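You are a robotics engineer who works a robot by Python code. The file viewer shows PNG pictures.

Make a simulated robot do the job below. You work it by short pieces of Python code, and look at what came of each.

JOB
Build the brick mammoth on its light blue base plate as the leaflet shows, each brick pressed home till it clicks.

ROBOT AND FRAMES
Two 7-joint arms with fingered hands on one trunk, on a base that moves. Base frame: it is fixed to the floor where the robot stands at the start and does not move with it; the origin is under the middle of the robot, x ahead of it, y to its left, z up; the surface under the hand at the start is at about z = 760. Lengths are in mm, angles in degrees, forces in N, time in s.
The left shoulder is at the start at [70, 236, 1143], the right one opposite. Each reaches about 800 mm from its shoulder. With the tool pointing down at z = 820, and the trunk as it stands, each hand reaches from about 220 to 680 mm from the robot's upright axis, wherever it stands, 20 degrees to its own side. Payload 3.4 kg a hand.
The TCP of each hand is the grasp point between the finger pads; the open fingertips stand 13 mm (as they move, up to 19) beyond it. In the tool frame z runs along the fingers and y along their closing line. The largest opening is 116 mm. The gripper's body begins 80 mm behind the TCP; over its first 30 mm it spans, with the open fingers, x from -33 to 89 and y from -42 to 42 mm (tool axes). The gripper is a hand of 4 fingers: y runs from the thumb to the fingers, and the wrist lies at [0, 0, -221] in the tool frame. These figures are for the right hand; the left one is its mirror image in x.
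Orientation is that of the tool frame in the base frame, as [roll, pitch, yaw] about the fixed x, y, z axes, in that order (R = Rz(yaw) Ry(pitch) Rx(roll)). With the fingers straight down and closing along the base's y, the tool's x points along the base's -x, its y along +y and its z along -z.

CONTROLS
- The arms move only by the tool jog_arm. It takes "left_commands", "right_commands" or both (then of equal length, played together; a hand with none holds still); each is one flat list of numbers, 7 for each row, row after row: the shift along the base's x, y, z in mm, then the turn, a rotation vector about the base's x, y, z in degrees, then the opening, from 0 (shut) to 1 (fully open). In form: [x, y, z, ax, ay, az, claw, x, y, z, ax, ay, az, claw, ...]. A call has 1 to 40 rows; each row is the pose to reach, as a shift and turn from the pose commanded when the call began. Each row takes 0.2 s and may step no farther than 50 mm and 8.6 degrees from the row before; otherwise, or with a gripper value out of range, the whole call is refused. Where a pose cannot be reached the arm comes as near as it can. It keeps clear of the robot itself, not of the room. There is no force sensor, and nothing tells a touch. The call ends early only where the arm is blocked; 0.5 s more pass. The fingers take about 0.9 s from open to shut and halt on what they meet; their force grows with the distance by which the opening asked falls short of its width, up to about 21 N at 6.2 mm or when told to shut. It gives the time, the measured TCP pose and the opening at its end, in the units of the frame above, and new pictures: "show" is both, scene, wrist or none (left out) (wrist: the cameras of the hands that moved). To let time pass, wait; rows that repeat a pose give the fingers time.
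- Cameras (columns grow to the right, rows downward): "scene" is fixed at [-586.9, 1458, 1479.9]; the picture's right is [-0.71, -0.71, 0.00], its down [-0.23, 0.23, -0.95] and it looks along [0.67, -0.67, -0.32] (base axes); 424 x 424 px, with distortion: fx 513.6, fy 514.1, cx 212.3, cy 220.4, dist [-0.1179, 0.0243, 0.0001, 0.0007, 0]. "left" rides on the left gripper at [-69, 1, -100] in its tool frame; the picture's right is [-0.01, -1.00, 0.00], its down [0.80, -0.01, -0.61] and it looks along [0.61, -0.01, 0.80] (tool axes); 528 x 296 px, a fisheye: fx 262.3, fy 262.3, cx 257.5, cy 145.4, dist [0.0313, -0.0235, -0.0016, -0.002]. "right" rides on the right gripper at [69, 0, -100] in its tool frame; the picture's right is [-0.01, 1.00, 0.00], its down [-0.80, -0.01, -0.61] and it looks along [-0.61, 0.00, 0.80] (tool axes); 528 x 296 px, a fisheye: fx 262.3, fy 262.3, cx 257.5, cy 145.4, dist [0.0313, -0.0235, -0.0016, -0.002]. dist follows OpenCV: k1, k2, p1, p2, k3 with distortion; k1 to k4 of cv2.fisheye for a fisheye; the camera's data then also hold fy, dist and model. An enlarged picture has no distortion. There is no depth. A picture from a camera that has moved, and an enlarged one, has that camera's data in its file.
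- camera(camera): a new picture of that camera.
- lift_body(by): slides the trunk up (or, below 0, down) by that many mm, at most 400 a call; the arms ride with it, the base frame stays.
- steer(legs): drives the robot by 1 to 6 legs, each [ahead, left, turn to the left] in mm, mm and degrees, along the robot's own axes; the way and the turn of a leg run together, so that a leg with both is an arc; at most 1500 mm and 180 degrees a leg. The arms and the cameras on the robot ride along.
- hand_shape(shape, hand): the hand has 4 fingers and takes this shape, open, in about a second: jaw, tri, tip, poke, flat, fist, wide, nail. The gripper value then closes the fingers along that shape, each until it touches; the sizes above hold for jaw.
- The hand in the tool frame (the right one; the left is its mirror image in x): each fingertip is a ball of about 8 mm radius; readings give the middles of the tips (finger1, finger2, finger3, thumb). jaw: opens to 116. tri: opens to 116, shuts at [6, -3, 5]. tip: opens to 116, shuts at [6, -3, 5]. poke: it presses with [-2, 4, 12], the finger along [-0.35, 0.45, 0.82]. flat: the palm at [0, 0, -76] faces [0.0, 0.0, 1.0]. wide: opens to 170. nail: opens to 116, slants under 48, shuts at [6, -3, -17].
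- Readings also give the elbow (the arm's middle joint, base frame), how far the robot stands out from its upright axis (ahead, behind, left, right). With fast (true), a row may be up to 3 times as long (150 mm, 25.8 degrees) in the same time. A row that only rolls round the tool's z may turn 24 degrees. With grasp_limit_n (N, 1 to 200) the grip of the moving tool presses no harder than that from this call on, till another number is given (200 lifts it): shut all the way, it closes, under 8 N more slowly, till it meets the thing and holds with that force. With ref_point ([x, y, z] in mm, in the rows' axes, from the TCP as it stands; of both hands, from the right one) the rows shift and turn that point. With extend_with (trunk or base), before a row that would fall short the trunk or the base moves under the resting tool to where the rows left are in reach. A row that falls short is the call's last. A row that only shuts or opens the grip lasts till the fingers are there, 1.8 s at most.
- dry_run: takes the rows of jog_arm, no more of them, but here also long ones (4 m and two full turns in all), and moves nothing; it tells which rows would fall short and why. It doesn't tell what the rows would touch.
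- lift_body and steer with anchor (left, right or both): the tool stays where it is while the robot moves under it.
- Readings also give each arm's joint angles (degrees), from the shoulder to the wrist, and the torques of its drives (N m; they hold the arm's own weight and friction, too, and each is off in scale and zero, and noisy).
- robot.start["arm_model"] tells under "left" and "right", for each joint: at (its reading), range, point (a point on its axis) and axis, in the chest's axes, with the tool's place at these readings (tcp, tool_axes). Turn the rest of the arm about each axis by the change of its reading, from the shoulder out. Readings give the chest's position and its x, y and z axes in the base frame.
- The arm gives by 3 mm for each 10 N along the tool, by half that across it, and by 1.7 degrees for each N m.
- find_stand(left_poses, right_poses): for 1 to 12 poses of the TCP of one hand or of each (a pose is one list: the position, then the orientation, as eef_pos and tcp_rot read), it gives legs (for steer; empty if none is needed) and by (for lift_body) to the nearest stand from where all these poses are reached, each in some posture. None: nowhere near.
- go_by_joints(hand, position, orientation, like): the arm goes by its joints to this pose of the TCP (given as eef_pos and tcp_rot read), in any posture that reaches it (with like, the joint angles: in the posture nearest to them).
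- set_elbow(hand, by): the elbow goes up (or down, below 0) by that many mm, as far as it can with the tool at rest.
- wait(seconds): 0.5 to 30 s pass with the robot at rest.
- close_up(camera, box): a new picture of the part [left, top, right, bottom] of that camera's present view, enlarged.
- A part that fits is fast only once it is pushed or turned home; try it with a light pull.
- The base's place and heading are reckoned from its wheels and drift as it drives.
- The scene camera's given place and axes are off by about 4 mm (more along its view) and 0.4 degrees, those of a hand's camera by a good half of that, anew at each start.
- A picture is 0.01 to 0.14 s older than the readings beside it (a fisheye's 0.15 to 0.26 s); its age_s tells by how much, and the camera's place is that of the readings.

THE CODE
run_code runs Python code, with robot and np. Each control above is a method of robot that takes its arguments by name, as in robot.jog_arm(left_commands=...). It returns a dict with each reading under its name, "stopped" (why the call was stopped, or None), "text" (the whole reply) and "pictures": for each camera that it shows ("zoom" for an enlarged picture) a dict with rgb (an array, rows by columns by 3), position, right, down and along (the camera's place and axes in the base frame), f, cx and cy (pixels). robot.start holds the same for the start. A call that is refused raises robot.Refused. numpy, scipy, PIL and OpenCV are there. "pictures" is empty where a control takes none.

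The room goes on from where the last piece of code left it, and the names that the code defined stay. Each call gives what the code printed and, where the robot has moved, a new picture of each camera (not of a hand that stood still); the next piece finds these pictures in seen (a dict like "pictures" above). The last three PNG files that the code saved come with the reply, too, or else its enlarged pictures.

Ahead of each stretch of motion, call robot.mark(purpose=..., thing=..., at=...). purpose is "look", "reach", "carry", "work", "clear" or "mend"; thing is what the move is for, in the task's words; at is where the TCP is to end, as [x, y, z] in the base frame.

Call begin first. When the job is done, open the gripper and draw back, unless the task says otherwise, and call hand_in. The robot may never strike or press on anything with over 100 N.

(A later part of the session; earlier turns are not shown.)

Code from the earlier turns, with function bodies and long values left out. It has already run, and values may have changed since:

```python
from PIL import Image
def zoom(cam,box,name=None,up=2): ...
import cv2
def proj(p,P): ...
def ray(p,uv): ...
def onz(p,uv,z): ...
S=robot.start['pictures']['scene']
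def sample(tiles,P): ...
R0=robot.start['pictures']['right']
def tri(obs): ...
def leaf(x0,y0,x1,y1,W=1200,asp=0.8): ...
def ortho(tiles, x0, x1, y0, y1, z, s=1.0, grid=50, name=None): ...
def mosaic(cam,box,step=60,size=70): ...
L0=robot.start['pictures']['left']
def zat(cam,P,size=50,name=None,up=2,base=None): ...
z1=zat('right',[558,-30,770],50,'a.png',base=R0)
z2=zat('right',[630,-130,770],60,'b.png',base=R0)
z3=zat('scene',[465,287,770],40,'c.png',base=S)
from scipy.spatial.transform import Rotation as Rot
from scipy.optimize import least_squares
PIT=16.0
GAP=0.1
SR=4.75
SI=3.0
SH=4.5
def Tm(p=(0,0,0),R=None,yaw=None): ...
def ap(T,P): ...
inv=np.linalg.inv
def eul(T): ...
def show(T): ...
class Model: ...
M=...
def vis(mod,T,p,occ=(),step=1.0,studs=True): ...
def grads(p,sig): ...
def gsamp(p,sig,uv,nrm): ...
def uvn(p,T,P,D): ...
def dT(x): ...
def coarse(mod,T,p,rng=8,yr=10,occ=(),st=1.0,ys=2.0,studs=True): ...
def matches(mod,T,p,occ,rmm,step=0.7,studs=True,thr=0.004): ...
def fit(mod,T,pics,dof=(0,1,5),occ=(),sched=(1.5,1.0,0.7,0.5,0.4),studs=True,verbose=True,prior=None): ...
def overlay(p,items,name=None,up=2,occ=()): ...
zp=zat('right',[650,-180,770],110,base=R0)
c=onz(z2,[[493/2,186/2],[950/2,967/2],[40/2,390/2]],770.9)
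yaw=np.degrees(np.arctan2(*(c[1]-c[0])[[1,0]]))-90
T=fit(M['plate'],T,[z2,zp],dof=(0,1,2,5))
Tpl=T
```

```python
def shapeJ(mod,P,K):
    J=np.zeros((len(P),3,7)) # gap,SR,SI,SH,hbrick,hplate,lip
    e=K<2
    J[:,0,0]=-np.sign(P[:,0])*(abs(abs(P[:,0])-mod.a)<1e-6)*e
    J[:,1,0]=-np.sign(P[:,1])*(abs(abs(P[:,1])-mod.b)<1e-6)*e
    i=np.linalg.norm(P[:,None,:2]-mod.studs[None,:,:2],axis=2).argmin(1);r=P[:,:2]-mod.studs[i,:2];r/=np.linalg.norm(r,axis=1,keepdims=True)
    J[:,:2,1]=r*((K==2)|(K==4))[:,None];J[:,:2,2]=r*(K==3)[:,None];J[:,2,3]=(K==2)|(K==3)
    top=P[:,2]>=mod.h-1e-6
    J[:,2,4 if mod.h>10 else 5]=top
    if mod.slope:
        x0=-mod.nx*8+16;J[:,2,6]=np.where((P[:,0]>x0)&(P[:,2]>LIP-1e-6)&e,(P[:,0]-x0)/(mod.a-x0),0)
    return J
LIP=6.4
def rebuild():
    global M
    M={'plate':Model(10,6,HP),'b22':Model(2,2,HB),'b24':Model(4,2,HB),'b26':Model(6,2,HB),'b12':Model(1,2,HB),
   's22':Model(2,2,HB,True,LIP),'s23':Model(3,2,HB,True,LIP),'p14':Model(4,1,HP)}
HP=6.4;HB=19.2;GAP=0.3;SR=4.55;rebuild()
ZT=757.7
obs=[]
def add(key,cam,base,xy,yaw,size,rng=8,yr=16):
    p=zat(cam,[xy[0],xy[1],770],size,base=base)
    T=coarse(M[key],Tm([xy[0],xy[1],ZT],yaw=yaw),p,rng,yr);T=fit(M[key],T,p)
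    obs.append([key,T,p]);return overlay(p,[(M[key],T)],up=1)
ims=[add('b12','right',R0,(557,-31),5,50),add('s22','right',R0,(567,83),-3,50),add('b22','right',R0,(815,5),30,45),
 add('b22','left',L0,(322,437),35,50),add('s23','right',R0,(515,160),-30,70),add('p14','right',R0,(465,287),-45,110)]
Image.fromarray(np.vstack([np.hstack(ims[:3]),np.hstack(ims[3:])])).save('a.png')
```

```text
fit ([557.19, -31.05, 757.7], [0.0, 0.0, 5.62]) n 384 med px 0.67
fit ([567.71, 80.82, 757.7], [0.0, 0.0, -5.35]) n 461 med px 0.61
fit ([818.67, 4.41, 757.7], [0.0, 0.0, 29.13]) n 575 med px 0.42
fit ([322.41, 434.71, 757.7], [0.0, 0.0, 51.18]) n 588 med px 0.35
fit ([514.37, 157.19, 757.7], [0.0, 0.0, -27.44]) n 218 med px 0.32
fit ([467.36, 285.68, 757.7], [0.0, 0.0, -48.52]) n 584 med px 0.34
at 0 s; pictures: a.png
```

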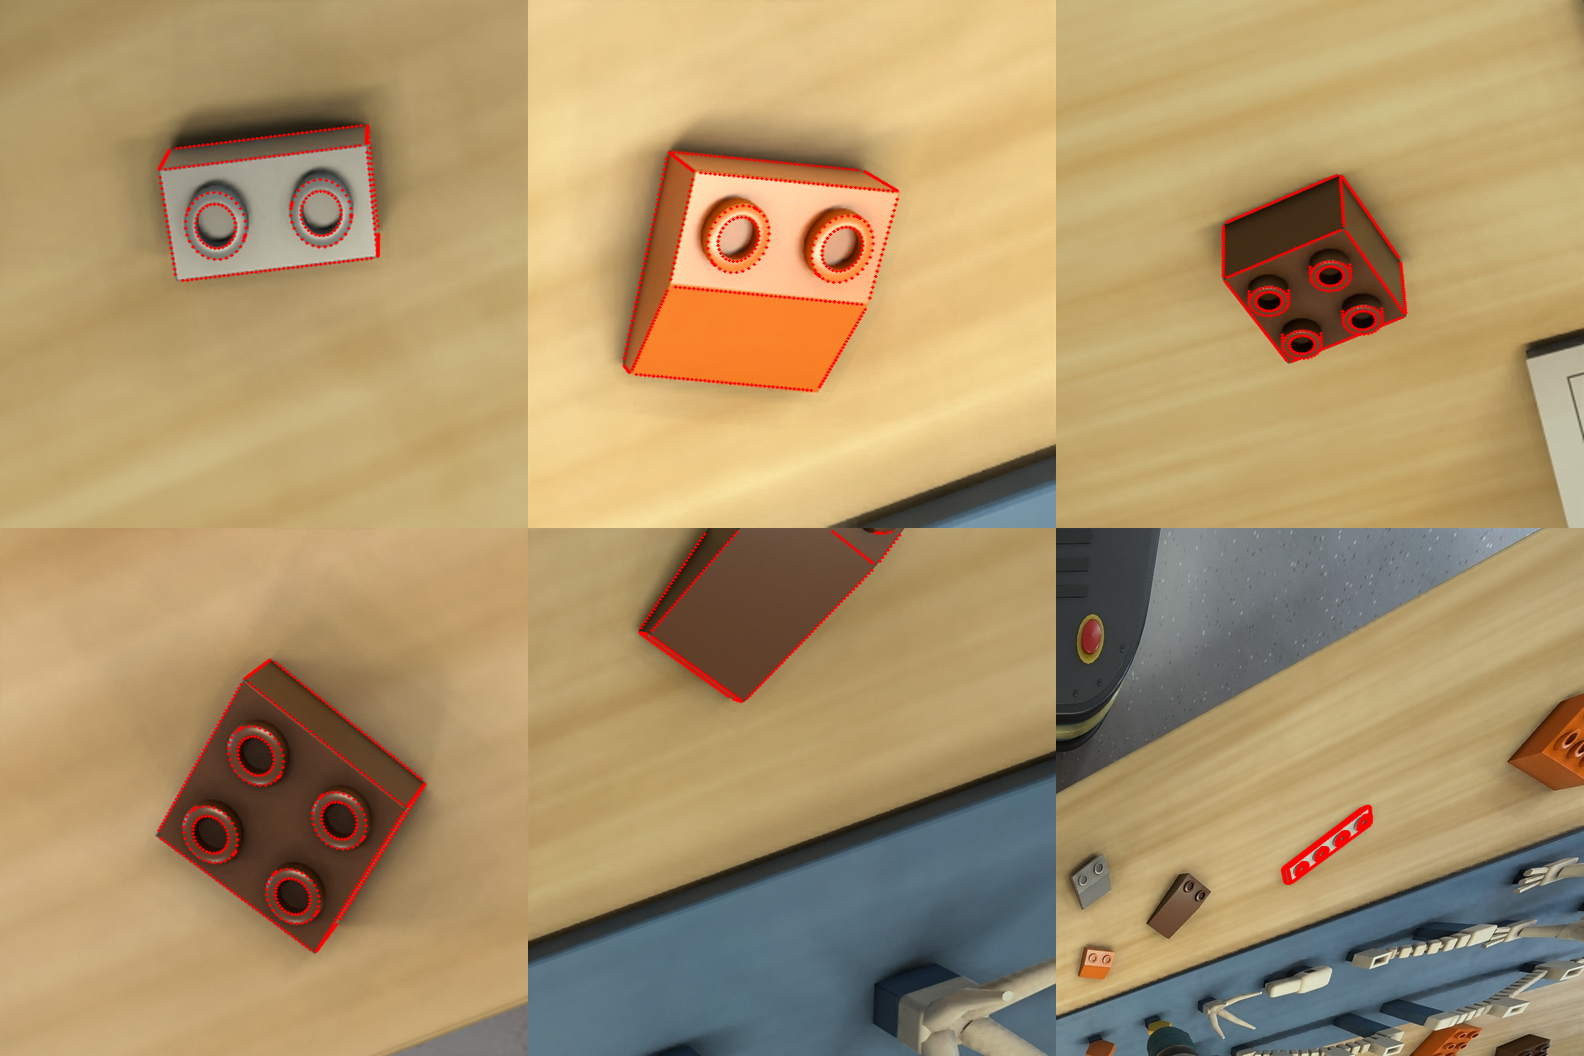

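```python
nR=len(obs)
ims=[add('b26','scene',S,(690,590),0,40,14,16),add('b24','scene',S,(695,725),50,35,14,16),add('b24','scene',S,(400,445),73,35,14,16),
 add('s22','scene',S,(483,63),30,30,12,30),add('s23','scene',S,(510,157),-27,30,10,10),add('p14','scene',S,(462,285),-48,30,10,10)]
Image.fromarray(np.vstack([np.hstack(ims[:3]),np.hstack(ims[3:])])).resize((1908,1272),Image.LANCZOS).save('a.png')
pw=obs[5][2]
T=coarse(M['s22'],Tm([487,62,ZT],yaw=25),pw,10,30);Tgs=fit(M['s22'],T,pw);overlay(pw,[(M['s22'],Tgs)],'b.png');
```

```text
fit ([684.95, 593.01, 757.7], [0.0, 0.0, 1.84]) n 1199 med px 0.6
fit ([686.91, 724.98, 757.7], [0.0, 0.0, 41.34]) n 863 med px 0.66
fit ([401.21, 443.45, 757.7], [0.0, 0.0, 74.61]) n 876 med px 0.51
fit ([487.04, 65.74, 757.7], [0.0, 0.0, 32.51]) n 440 med px 0.45
fit ([508.43, 158.65, 757.7], [0.0, 0.0, -27.81]) n 437 med px 0.47
fit ([460.72, 288.62, 757.7], [0.0, 0.0, -48.51]) n 607 med px 0.36
fit ([492.78, 63.48, 757.7], [0.0, 0.0, 32.21]) n 465 med px 0.39
at 0 s; pictures: a.png, b.png
```

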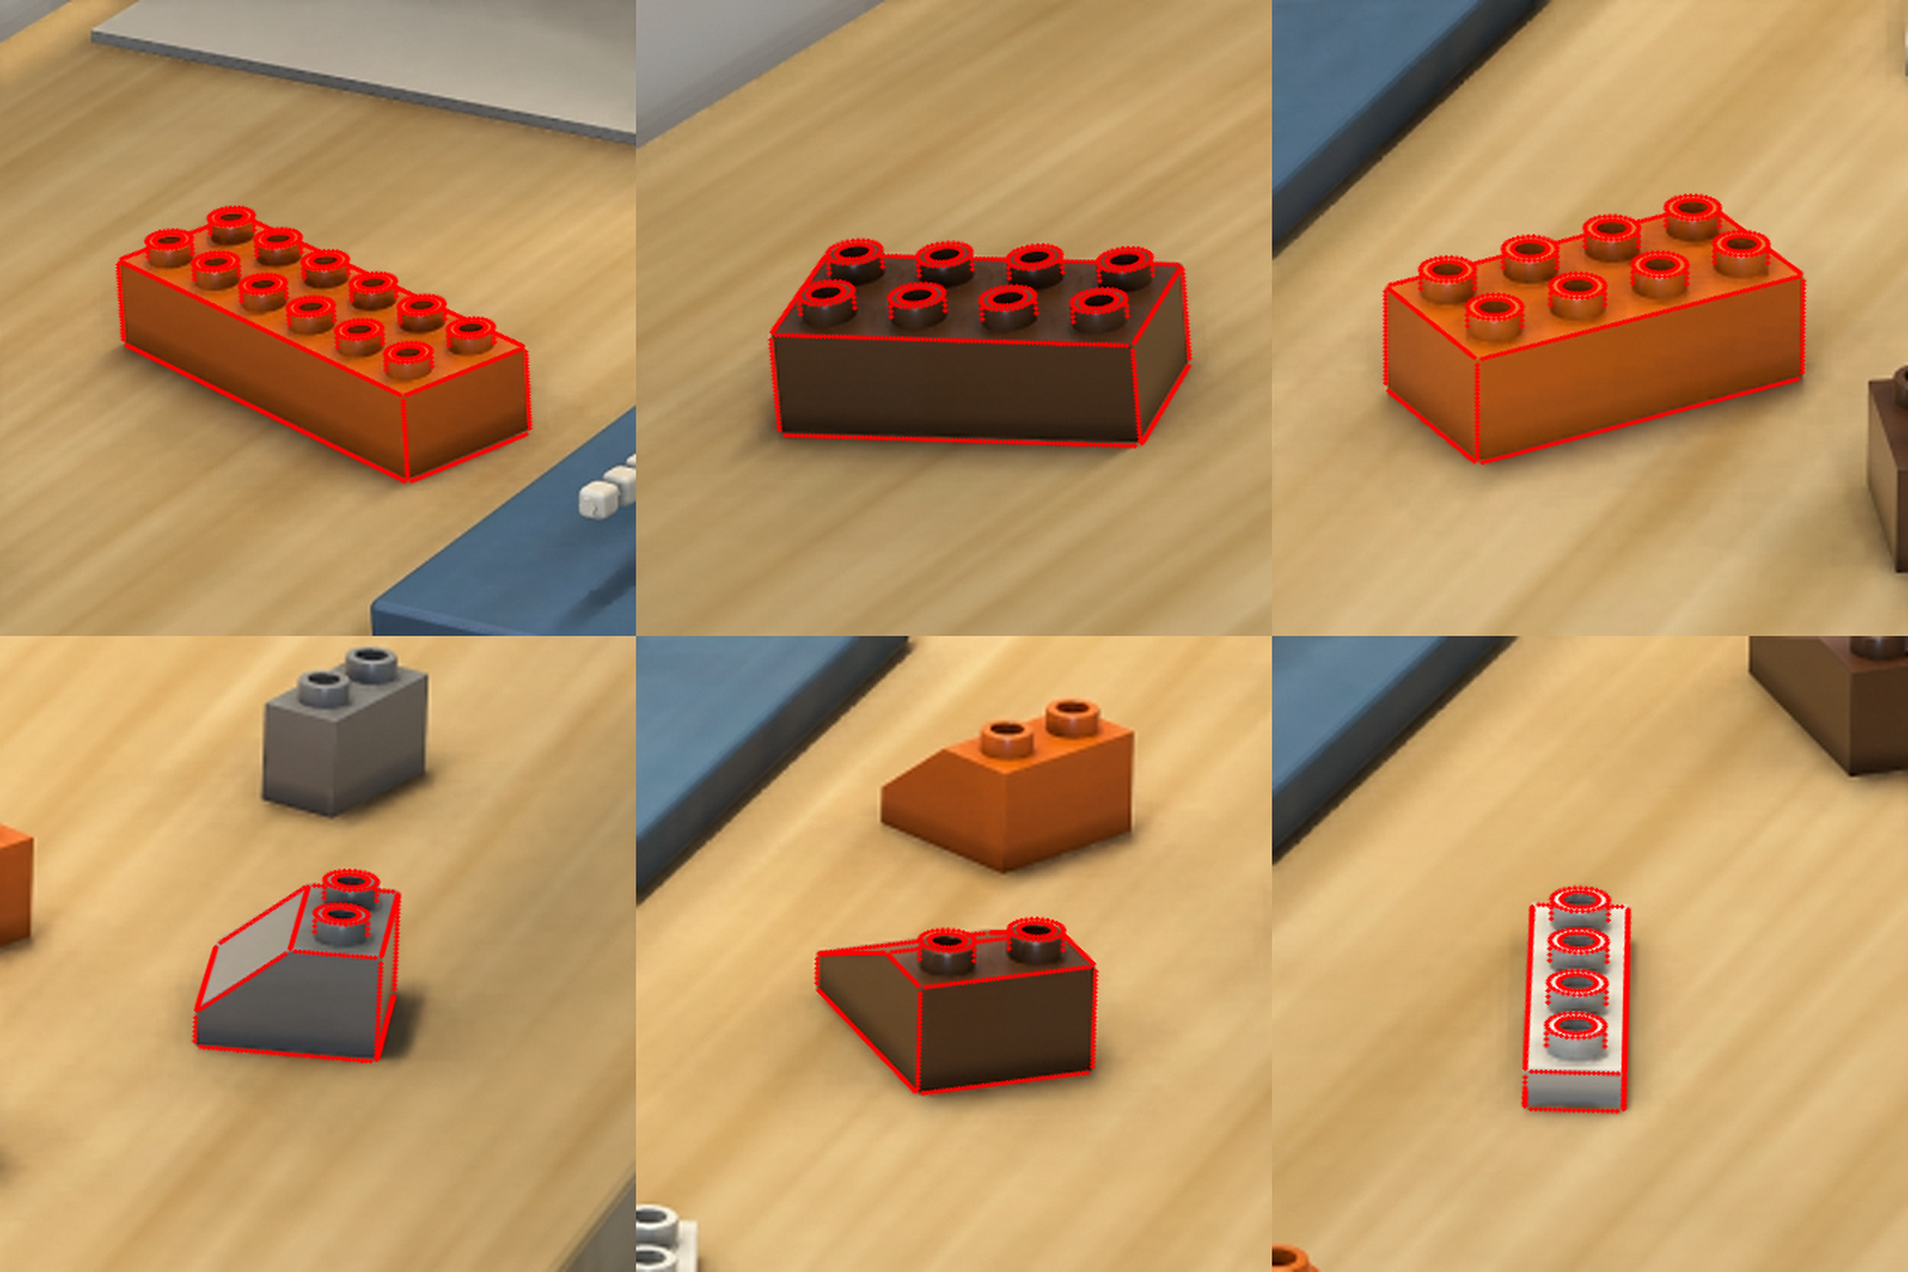

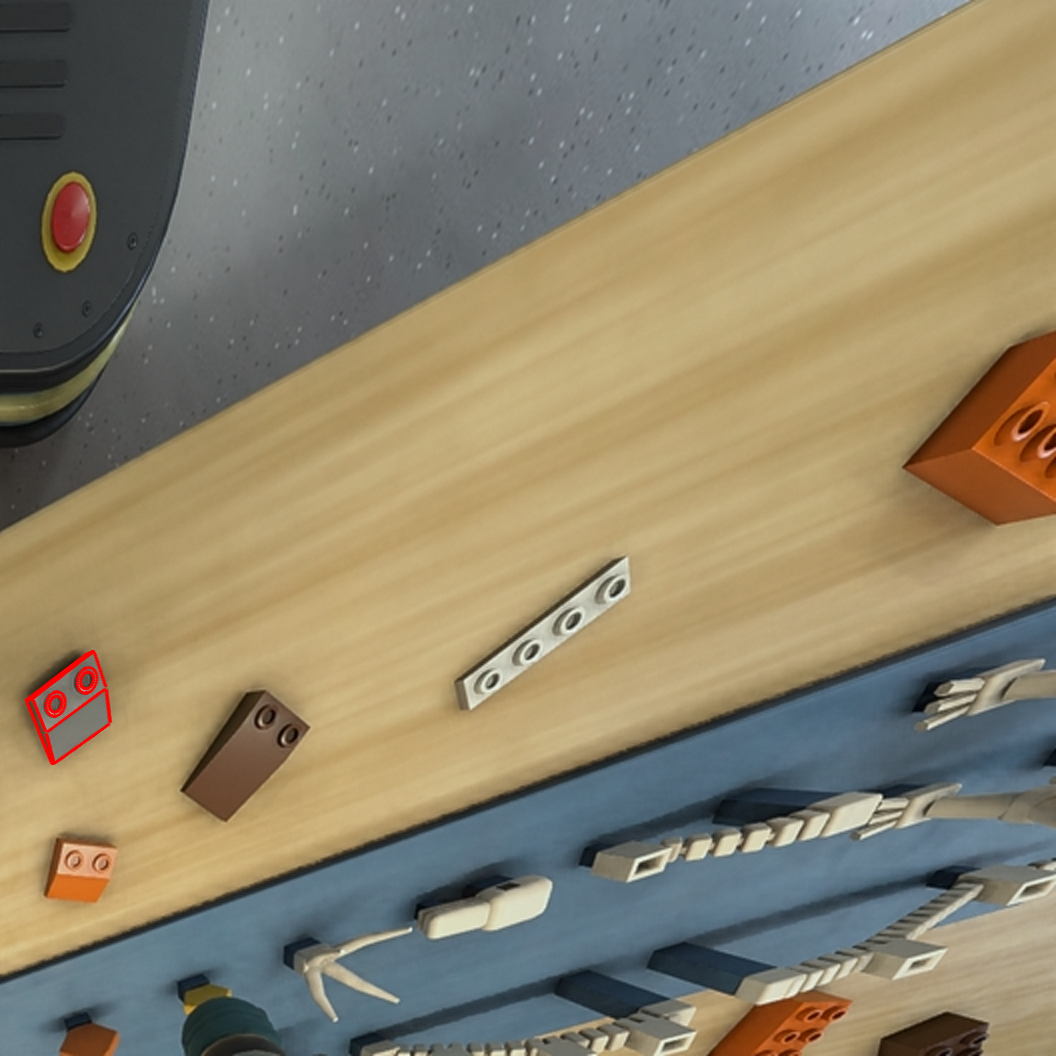

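```python
def shapefit(obs,dofs=(0,1,5),it=3):
    global GAP,SR,SI,SH,HB,HP,LIP
    dofs=list(dofs);nd=len(dofs)
    for k in range(it):
        ms=[]
        for key,T,p in obs:
            P,q,n,w,K=matches(M[key],T,p,(),0.7);ms.append((T,p,P,q,n,w*min(1,(500/len(P))**.5),shapeJ(M[key],P,K)))
        def res(x):
            out=[]
            for i,(T,p,P,q,n,w,J) in enumerate(ms):
                y=np.zeros(6);y[dofs]=x[7+nd*i:7+nd*i+nd]
                out.append(((proj(p,ap(T@dT(y),P+J@x[:7]))-q)*n).sum(1)*w)
            out.append(x[:7]*0.5)
            return np.concatenate(out)
        s=least_squares(res,np.zeros(7+nd*len(obs)),loss='cauchy',f_scale=0.7)
        x=s.x;GAP+=x[0];SR+=x[1];SI+=x[2];SH+=x[3];HB+=x[4];HP+=x[5];LIP+=x[6];rebuild()
        for i,o in enumerate(obs):
            y=np.zeros(6);y[dofs]=x[7+nd*i:7+nd*i+nd];o[1]=o[1]@dT(y)
        print(np.round([GAP,SR,SI,SH,HB,HP,LIP],2),np.median(abs(s.fun)))
ob2=[list(o) for o in obs]+[['plate',Tpl,z2]]
shapefit(ob2,(0,1,2,5))
for o in ob2:print(o[0],show(o[1]))
```

```text
[ 0.33  4.59  2.92  4.29 18.96  6.54  6.85] 0.20738410195465817
[ 0.33  4.6   2.92  4.26 18.91  6.57  6.84] 0.20467453746296393
[ 0.34  4.6   2.92  4.26 18.89  6.57  6.84] 0.2043637847867562
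b12 ([557.46, -31.19, 756.17], [0.0, 0.0, 5.3])
s22 ([567.52, 80.63, 758.7], [0.0, 0.0, -5.8])
b22 ([816.63, 4.28, 760.28], [0.0, 0.0, 29.14])
b22 ([322.82, 434.26, 759.89], [0.0, 0.0, 51.15])
s23 ([514.32, 156.64, 758.84], [0.0, 0.0, -27.67])
p14 ([467.6, 283.3, 760.45], [0.0, 0.0, -48.6])
b26 ([695.45, 585.93, 752.29], [0.0, 0.0, 2.08])
b24 ([694.02, 720.82, 754.22], [0.0, 0.0, 41.45])
b24 ([401.37, 443.28, 758.0], [0.0, 0.0, 74.63])
s22 ([483.81, 69.84, 760.09], [0.0, 0.0, 32.62])
s23 ([510.79, 155.9, 756.24], [0.0, 0.0, -27.61])
p14 ([458.99, 290.54, 758.92], [0.0, 0.0, -48.51])
plate ([660.29, -183.09, 758.47], [0.0, 0.0, -69.41])
at 0 s; pictures: none, as the robot has not moved
```

```python
AM=robot.start['arm_model']
def fk(h,q,full=False):
    m=AM[h];T=np.eye(4);pts=[]
    for i in range(7):
        a=np.array(m['axis'][i]);a=a/np.linalg.norm(a);p=np.array(m['point'][i]);pts.append(ap(T,p))
        R=Rot.from_rotvec(a*np.radians(q[i]-m['at'][i])).as_matrix();T=T@Tm(p-R@p,R=R)
    E=T@Tm(m['tcp'],R=np.array(m['tool_axes']).T)
    return (E,pts) if full else E
def toolR(h,camdir):
    # fingers down; camdir = heading (deg) from the tool axis to the hand camera
    c=np.array([np.cos(np.radians(camdir)),np.sin(np.radians(camdir)),0]);x=c if h=='right' else -c;z=np.array([0,0,-1.])
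    return np.c_[x,np.cross(z,x),z]
def ik(h,Tc,q0=None):
    m=AM[h];lo,hi=np.array(m['range']).T;best=None
    for s0 in ([q0] if q0 is not None else [[60,30,-50,80,-80,90,j] for j in(-120,0,120)]):
        def res(q):
            E=fk(h,q);mg=np.maximum(0,20-np.minimum(q-lo,hi-q))
            return np.r_[E[:3,3]-Tc[:3,3],Rot.from_matrix(E[:3,:3].T@Tc[:3,:3]).as_rotvec()*300,mg*0.03]
        s=least_squares(res,s0,bounds=(lo,hi))
        if best is None or s.cost<best.cost:best=s
    q=best.x
    return q,np.linalg.norm(best.fun[:6]),np.minimum(q-lo,hi-q).min()
print('leg',onz(S,[[322,325]],0))
tg={'plate+':((660,-183,790),110.6),'plate-':((660,-183,790),-69.4),'plateHi':((660,-183,900),110.6),'brA':((817,4,773),119),'brAhi':((817,4,900),119),'brB':((322,435,773),141),'g12':((557,-31,773),5),'gs':((492,63,773),212),'os':((567,81,773),-5),'bs':((514,157,773),152),'w1':((467,285,773),131),'o24':((405,441,773),75)}
for st in [(270,-180,5),(290,-200,10),(300,-230,20)]:
    C=Tm([st[0],st[1],1144],yaw=st[2]);print(st,'n',round(st[0]*.94+st[1]*.342))
    for k,(p,cd) in tg.items():
        q,e,mg=ik('left',inv(C)@Tm(p,R=toolR('left',cd)));print('  ',k,np.round(q),round(e,1),round(mg))
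```

```text
leg [[ 757.62182996 -756.20202294    0.        ]]
(270, -180, 5) n 192
   plate+ [  64.   11.  -86.   92. -116.   90.   96.] 0.0 25
   plate- [  70.   11.  -92.   92. -110.   85.  -82.] 0.0 30
   plateHi [ 81.  12. -85.  98. -98.  94. 101.] 0.0 21
   brA [  65.   21.  -75.   61. -113.   83.   63.] 0.0 32
   brAhi [ 82.  26. -82.  71. -98.  92.  68.] 0.0 23
   brB [  41.  124. -102.  103.  -65.   35.    9.] 0.0 23
   g12 [  91.   41. -124.  130. -112.   65.    4.] 0.0 14
   gs [  89.   72. -131.  144. -125.   67. -163.] 2.9 0
   os [  94.   66. -127.  131. -112.   64.  -31.] 0.0 13
   bs [  91.   92. -127.  137. -118.   66.  107.] 0.0 7
   w1 [  61.  112. -100.  127. -105.   54.   55.] 0.0 17
   o24 [ 41. 115. -91.  99. -72.  43. -44.] 0.0 32
(290, -200, 10) n 204
   plate+ [  62.   10.  -86.   95. -117.   91.   95.] 0.0 24
   plate- [  57.    9.  -81.   95. -122.   95.  -88.] 0.0 20
   plateHi [ 83.  10. -87. 101. -97.  93. 101.] 0.0 22
   brA [  73.   19.  -90.   62. -102.   78.   63.] 0.0 37
   brAhi [ 85.  23. -86.  71. -95.  90.  67.] 0.0 25
   brB [  47.  120. -101.   99.  -70.   41.    9.] 0.0 27
   g12 [  93.   39. -125.  131. -112.   63.    1.] 0.0 13
   gs [  90.   72. -131.  144. -125.   67. -169.] 1.4 0
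   os [  91.   65. -124.  130.   68.  -65.  145.] 0.0 14
   bs [  92.   90. -127.  135. -116.   66.  103.] 0.0 9
   w1 [ 30. 109. -72. 124. -99.  47.  53.] 0.0 20
   o24 [ 43. 110. -88.  94. -74.  47. -47.] 0.0 37
(300, -230, 20) n 203
   plate+ [  66.    4.  -91.   91. -114.   88.   89.] 0.0 27
   plate- [  93.   -3. -116.   91.   93.  -64.   93.] 0.0 20
   plateHi [ 80.   4. -85.  97. -99.  95.  93.] 0.0 20
   brA [  72.    4.  -88.   45. -103.   78.   52.] 0.0 27
   brAhi [ 85.   9. -86.  57. -96.  90.  57.] 0.0 25
   brB [ 13. 109. -65.  90. -63.  43.   6.] 0.0 38
   g12 [  75.   40. -107.  126. -115.   76.  -15.] 0.0 18
   gs [  -2.   53.  -31.  138. -137.   99.  156.] 0.0 6
   os [  68.   60.  -96.  123. -113.   76.  -49.] 0.0 21
   bs [  94.   76. -126.  127. -109.   64.   97.] 0.0 17
   w1 [  22.   94.  -53.  115. -100.   60.   45.] 0.0 29
   o24 [ 21.  95. -54.  83. -80.  58. -48.] 0.0 52
at 0 s; pictures: none, as the robot has not moved
```

```python
def rdT(r,h):return Tm(r[h+'_eef_pos'],R=Rot.from_euler('xyz',r[h+'_tcp_rot'],degrees=True).as_matrix())
def leg_to(r,x,y,hd):
    x0,y0,h0=r['robot x, y, heading'];th=hd-h0;a=np.radians(h0+th/2)
    d=np.array([x-x0,y-y0]);k=np.sinc(np.radians(th/2)/np.pi)
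    return [float((d[0]*np.cos(a)+d[1]*np.sin(a))/k),float((-d[0]*np.sin(a)+d[1]*np.cos(a))/k),float(th)]
robot.mark(purpose='reach',thing='brown 2x2 brick',at=[817,4,773])
lg=leg_to(robot.start,266,-251,15);print(lg)
r=robot.steer(legs=[lg]);print(r['text'])
```

```text
[232.28875294636927, -281.98989871343633, 14.8]
time_s: 3.0
left_eef_pos: [510.5, 158.8, 1046.3]
left_tcp_rot: [-179.9, -0.1, -164.9]
left_width: 116.0
left_shape: jaw
left_fingertips: [[-18.9, 65.8, 4.8], [19.0, 66.2, 5.1], [18.8, -66.4, 6.0], [-18.6, -65.5, 5.3]]
left_joint angles: [49.4, 82.6, -21.7, 127.5, -76.1, 114.9, -45.0]
left_joint torques: [4.9, 3.26, 5.46, -0.66, -0.11, 0.03, 0.08]
left_elbow: [258.1, 268.8, 1134.1]
right_eef_pos: [826.2, -116.0, 1010.6]
right_tcp_rot: [-180.0, -0.2, -164.9]
right_width: 115.5
right_shape: jaw
right_fingertips: [[18.9, 66.9, 5.0], [-19.5, 65.5, 5.4], [-19.5, -65.9, 5.0], [20.3, -66.2, 4.8]]
right_joint angles: [93.9, 0.6, -76.0, 47.6, -96.7, 103.0, 136.8]
right_joint torques: [13.8, 0.29, 4.17, 0.92, -0.05, 0.09, 0.09]
right_elbow: [662.2, -362.5, 1167.4]
trunk travel left (down, up): [-650.0, 290.0]
robot x, y, heading: [274.4, -254.5, 15.1]
stands out: [620.0, 263.0, 577.0, 292.0]
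chest position: [275.1, -249.2, 1144.1]
chest axes: [[0.9653, 0.2611, -0.0024], [-0.2611, 0.9653, -0.0017], [0.0018, 0.0023, 1.0]]
at 3 s; pictures: scene, right, left
```

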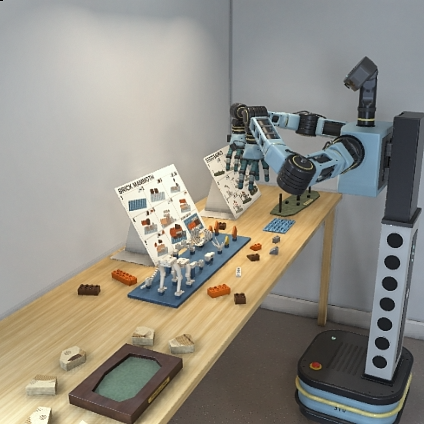

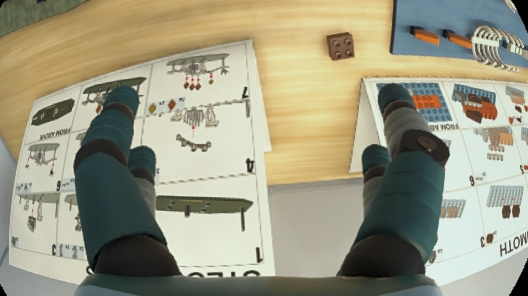

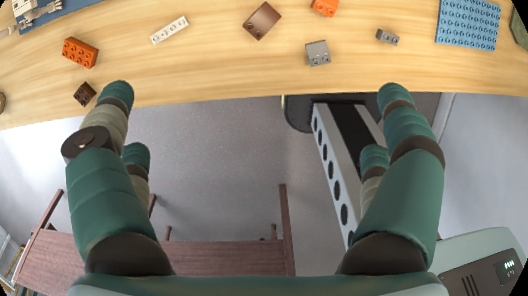

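```python
R1=seen['right'];L1=seen['left'];S1=seen['scene']
zoom('scene',[235,170,335,270],'a.png')
zoom('right',[0,0,130,130],'b.png',up=1)
zoom('right',[420,20,528,128],'c.png')
```

```text
at 3 s; pictures: a.png, b.png, c.png
```

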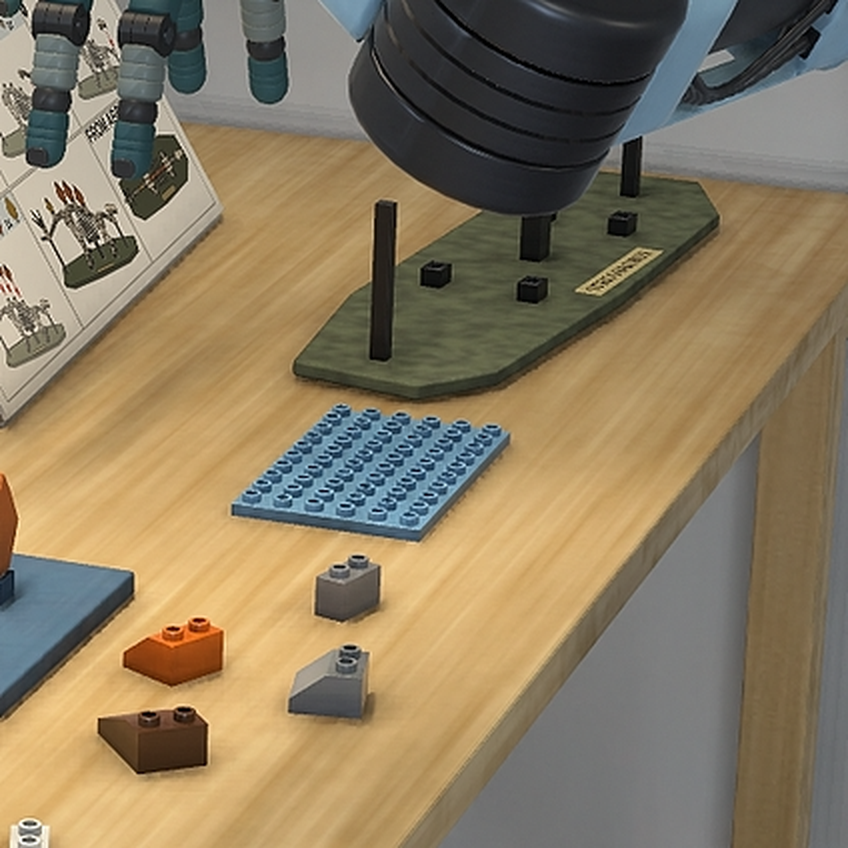

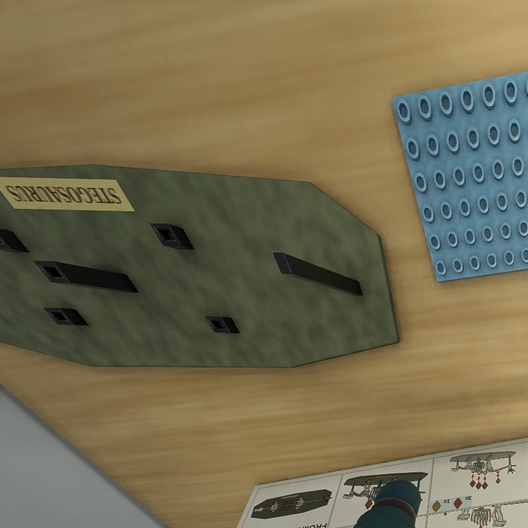

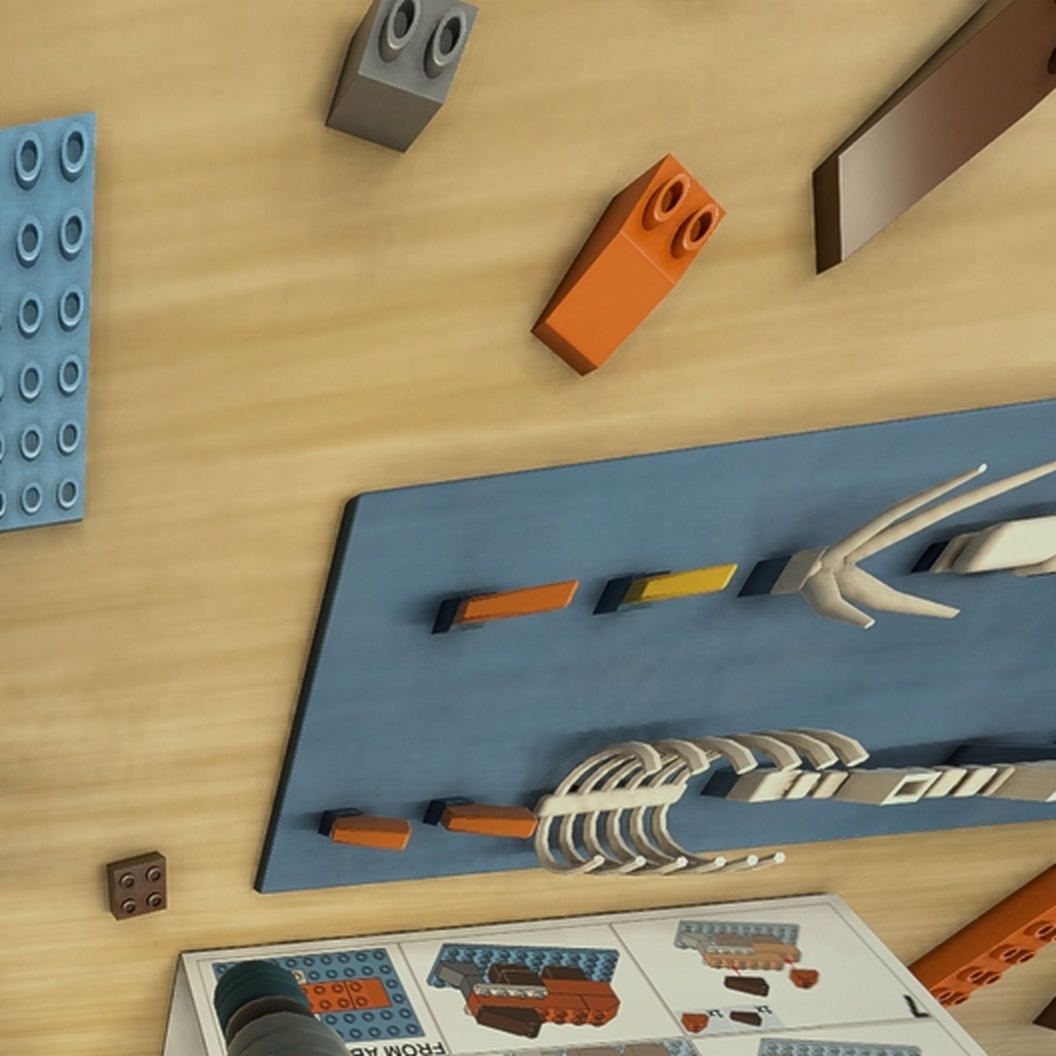

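```python
zoom('left',[0,0,120,120],'a.png')
zoom('left',[0,160,136,296],'b.png')
zoom('right',[250,60,400,210],'c.png')
```

```text
at 3 s; pictures: a.png, b.png, c.png
```

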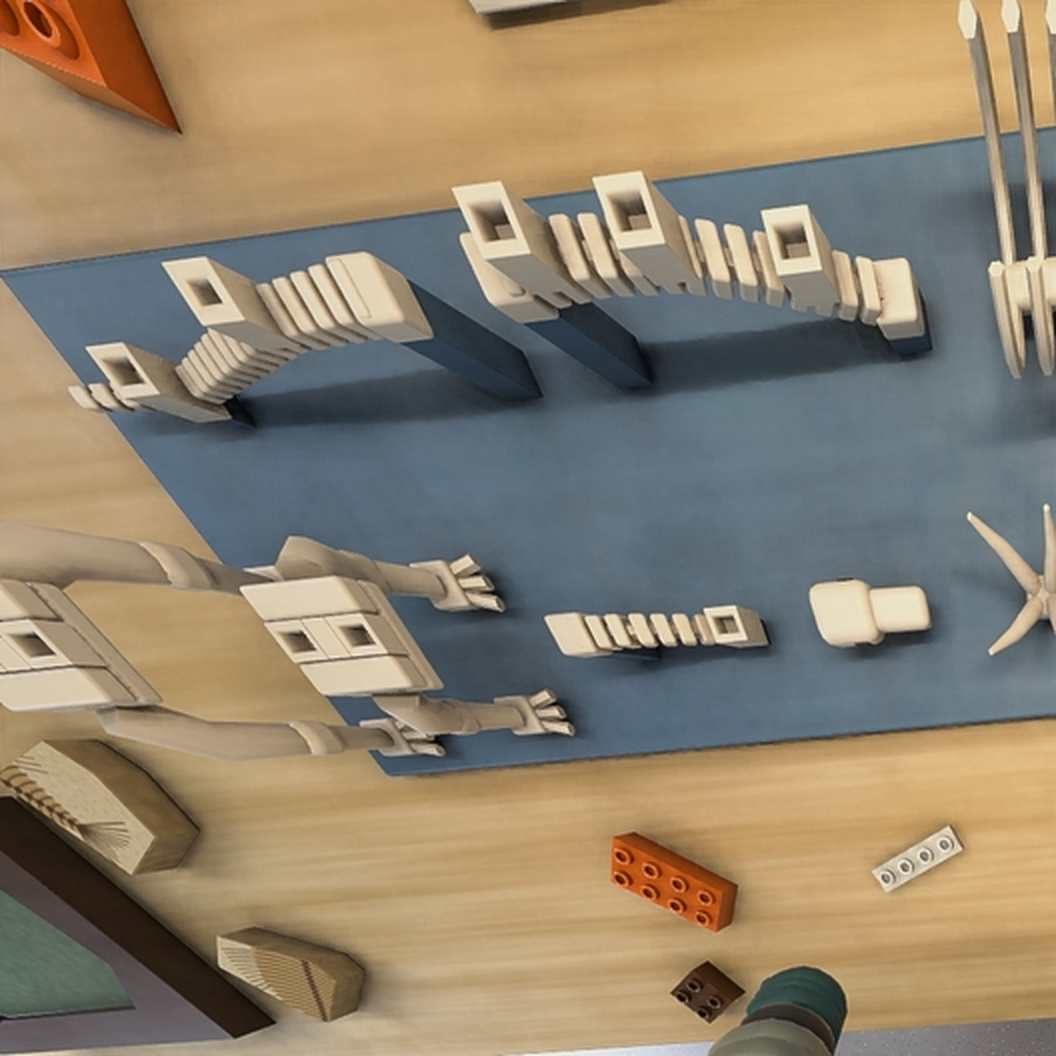

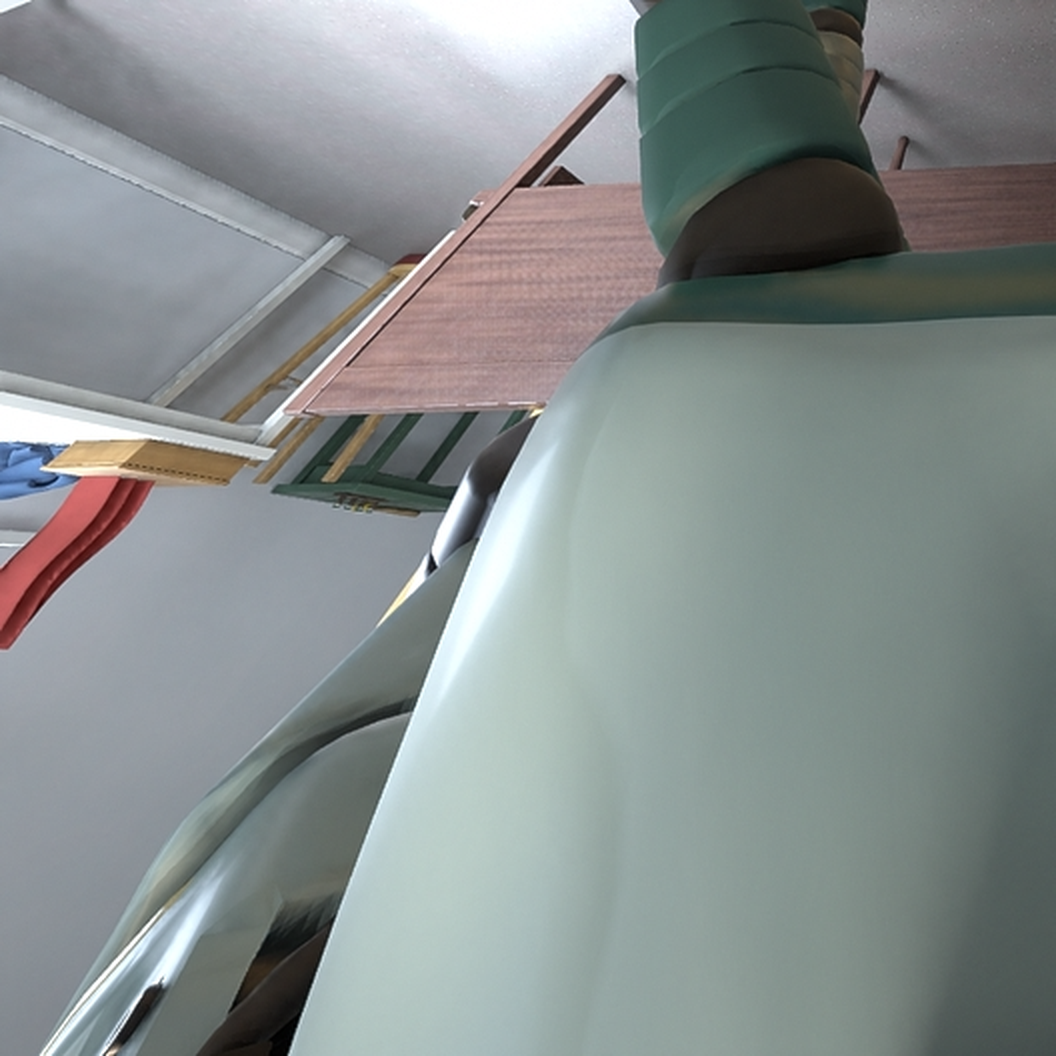

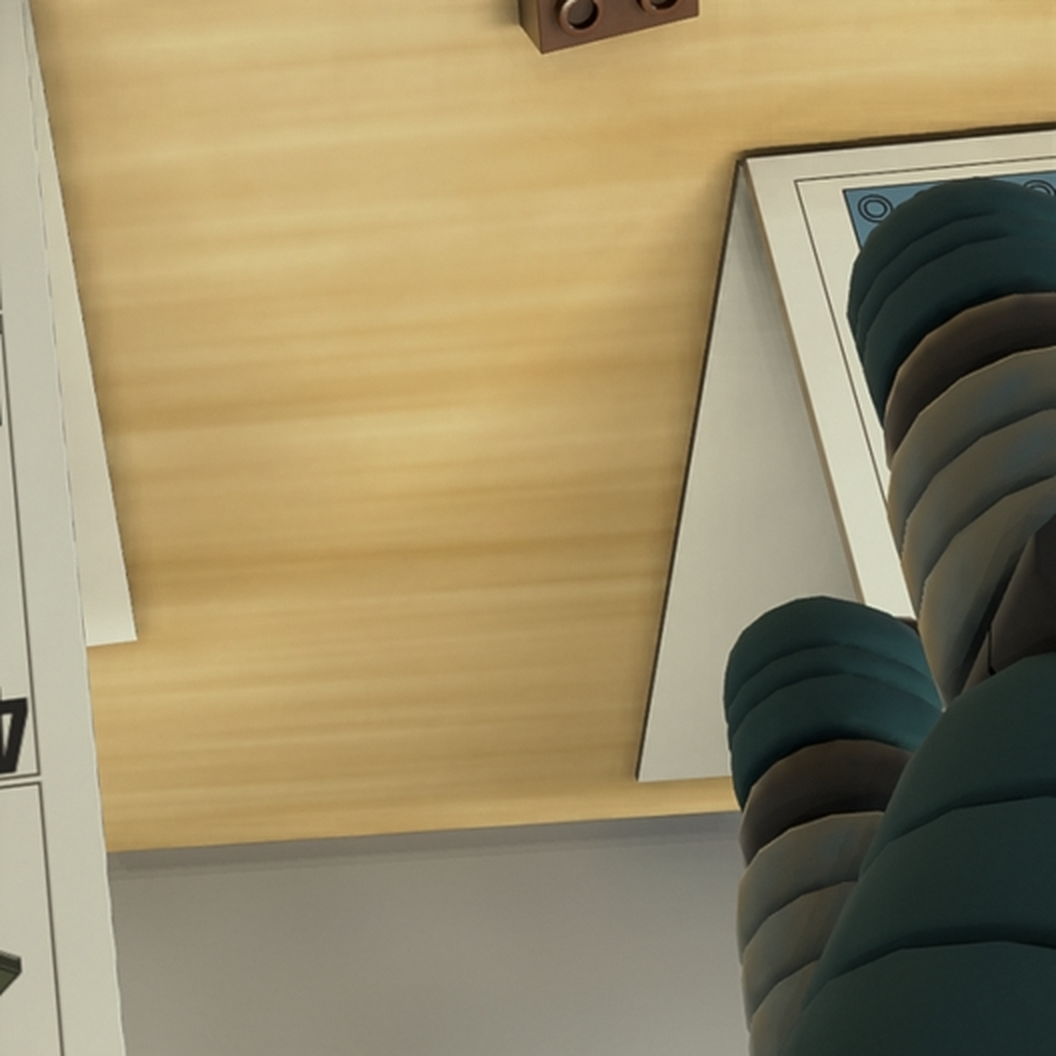

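```python
zoom('left',[0,30,50,80],'a.png')
zoom('left',[0,0,70,70],'b.png')
zoom('right',[478,60,528,110],'c.png')
```

```text
at 3 s; pictures: a.png, b.png, c.png
```

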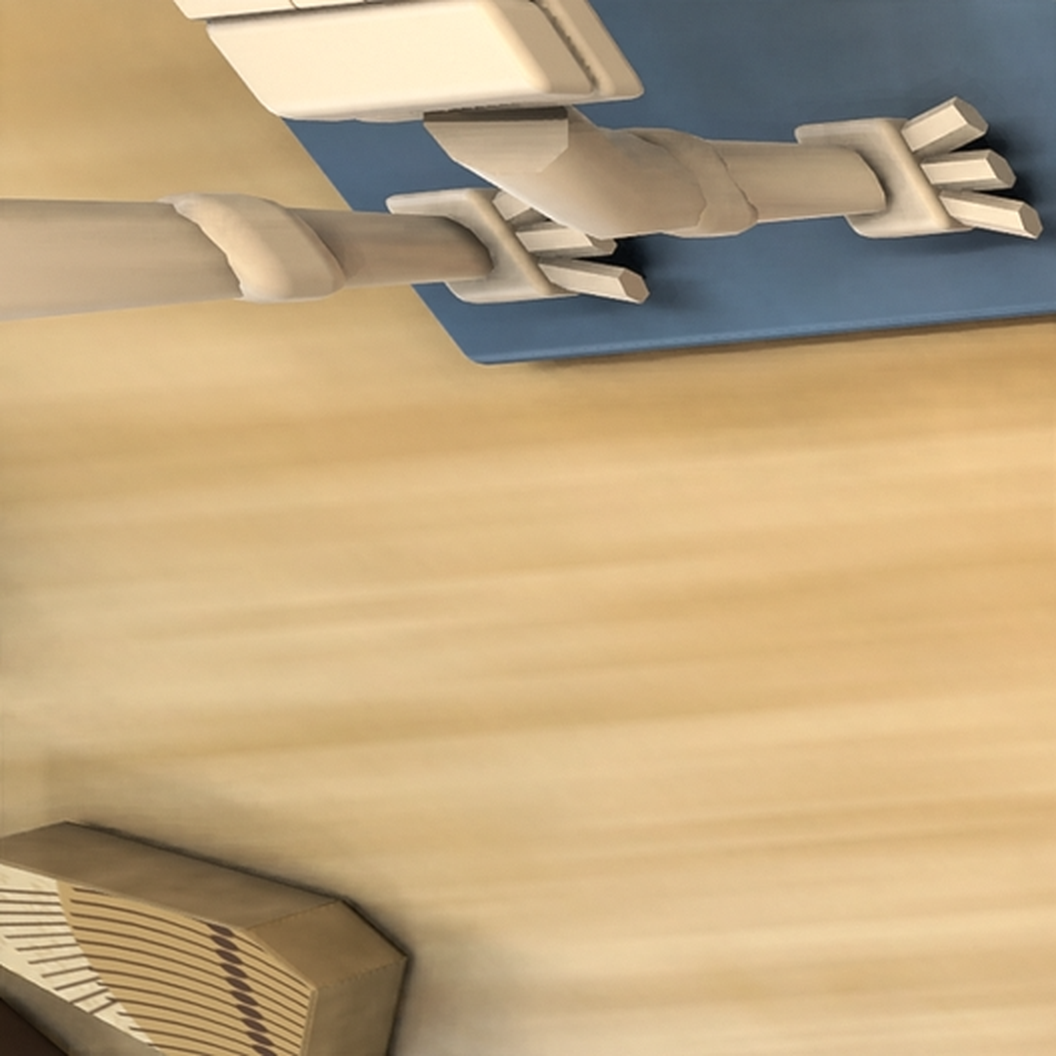

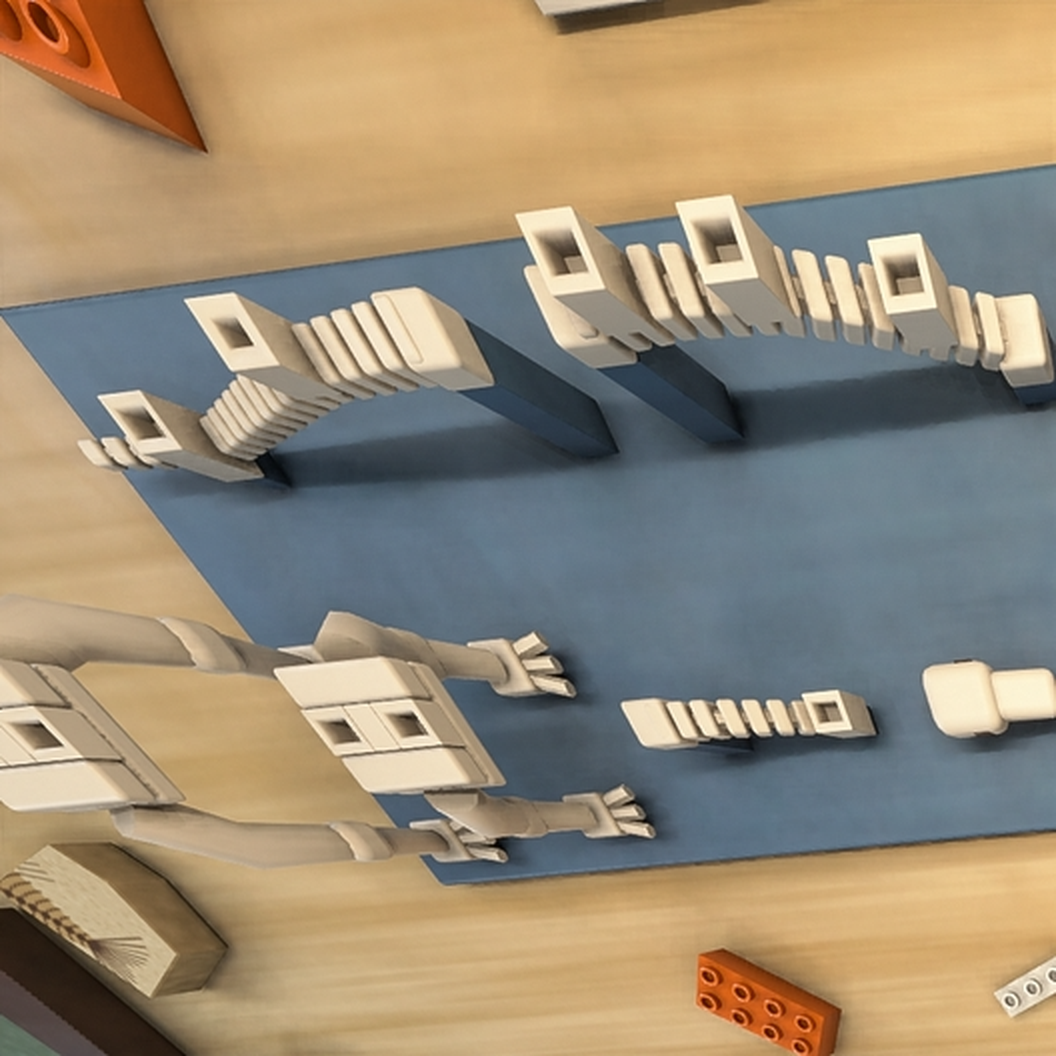

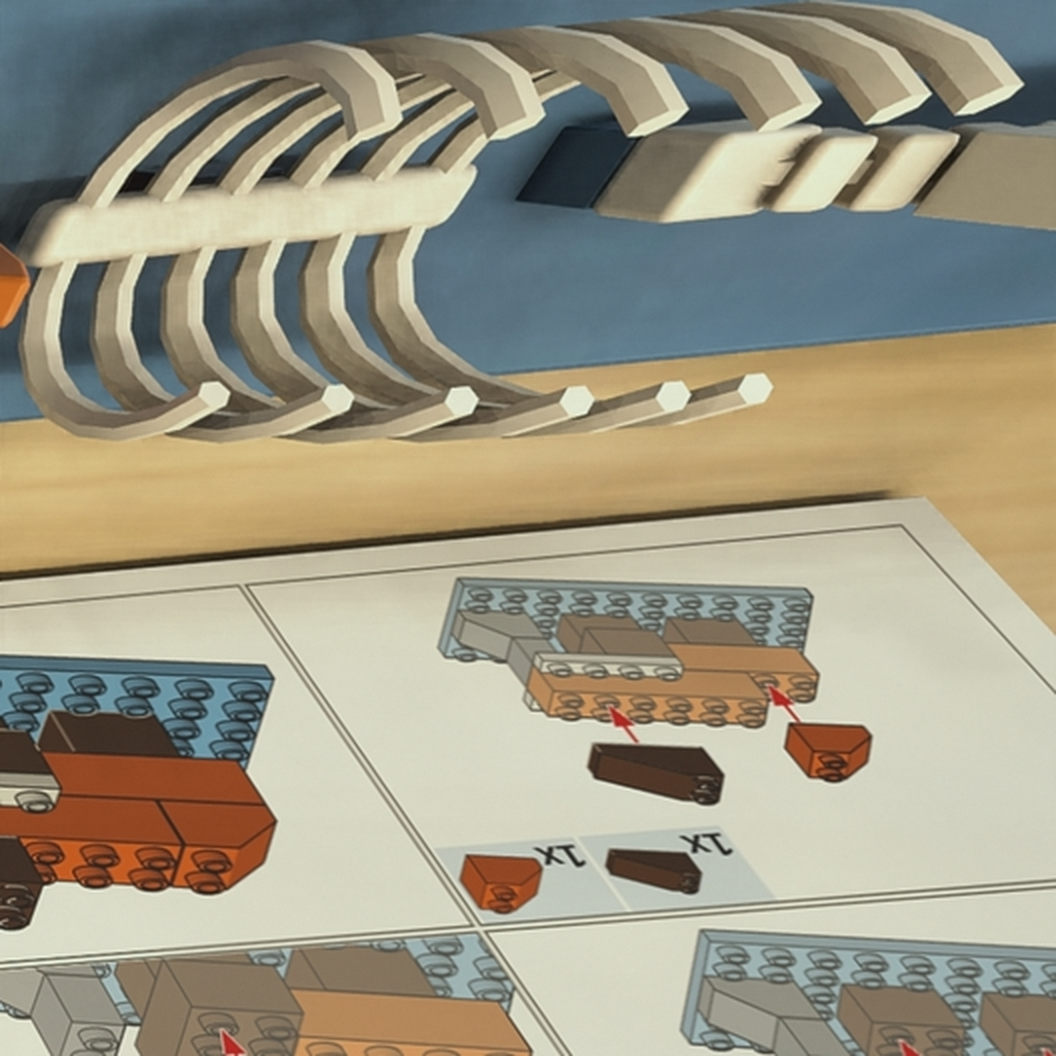

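```python
def height(box,foot,top,zf):
    p=zoom('scene',box);F=onz(p,[np.array(foot)/2],zf)[0];d=ray(p,np.array(top)/2)[0]
    t=np.linalg.norm(F[:2]-p['position'][:2])/np.linalg.norm(d[:2]);return np.round(F),round((p['position']+d*t)[2])
print('orange back',height([170,205,240,275],(566,362),(565,190),769))
print('orange front',height([170,205,240,275],(781,430),(783,250),769))
print('ribs',height([170,205,240,275],(385,505),(365,290),769))
print('pillar',height([235,170,335,270],(381,356),(386,203),767))
print('hind legs',height([125,235,195,305],(545,745),(540,290),769))
print('spine',height([125,235,195,305],(700,330),(712,65),769))
B={'gs':['s22',Tgs],'g12':['b12',obs[0][1]],'os':['s22',obs[1][1]],'brA':['b22',obs[2][1]],'brB':['b22',obs[3][1]],'bs':['s23',obs[4][1]],'w1':['p14',obs[5][1]],
   'o26':['b26',obs[6][1]],'b24':['b24',obs[7][1]],'o24':['b24',obs[8][1]],'plate':['plate',Tpl]}
ZT=759.0
for k in B:B[k][1]=B[k][1].copy();B[k][1][2,3]=ZT
ims=[];LOG=[]
for k,cam,base,sz in [('brA','right',R1,50),('gs','left',L1,50),('g12','left',L1,44),('bs','left',L1,56),('w1','left',L1,56),('o24','left',L1,56),('plate','left',L1,74),('brB','left',L1,44)]:
    key,T=B[k];p=zat(cam,T[:3,3]+[0,0,10],sz,base=base)
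    T1=coarse(M[key],T,p,7 if k=='plate' else 12,4);T1=fit(M[key],T1,p,verbose=False)
    print(k,cam,np.round(T1[:3,3]-T[:3,3],1),round(eul(T1)[2]-eul(T)[2],2));ims.append(overlay(p,[(M[key],T1)],up=1));LOG.append((k,cam,T1,p))
Image.fromarray(np.vstack([np.hstack(ims[:4]),np.hstack(ims[4:])])).save('a.png')
```

```text
orange back (array([748., 100., 769.]), 828)
orange front (array([657.,  96., 769.]), 830)
ribs (array([699., 229., 769.]), 839)
pillar (array([ 757., -319.,  767.]), 852)
hind legs (array([476., 576., 769.]), 891)
spine (array([640., 377., 769.]), 850)
brA right [ 2. -7.  0.] -0.57
gs left [-2.5 -3.7  0. ] 0.0
g12 left [-3.5 -4.   0. ] -0.31
bs left [-2.3 -4.7  0. ] -0.78
w1 left [-0.9 -3.5  0. ] -0.54
o24 left [ 6.7 -4.6  0. ] -0.89
plate left [-5.3 -2.4  0. ] -0.46
brB left [ 4.6 -2.3  0. ] -0.51
at 3 s; pictures: none, as the robot has not moved
```

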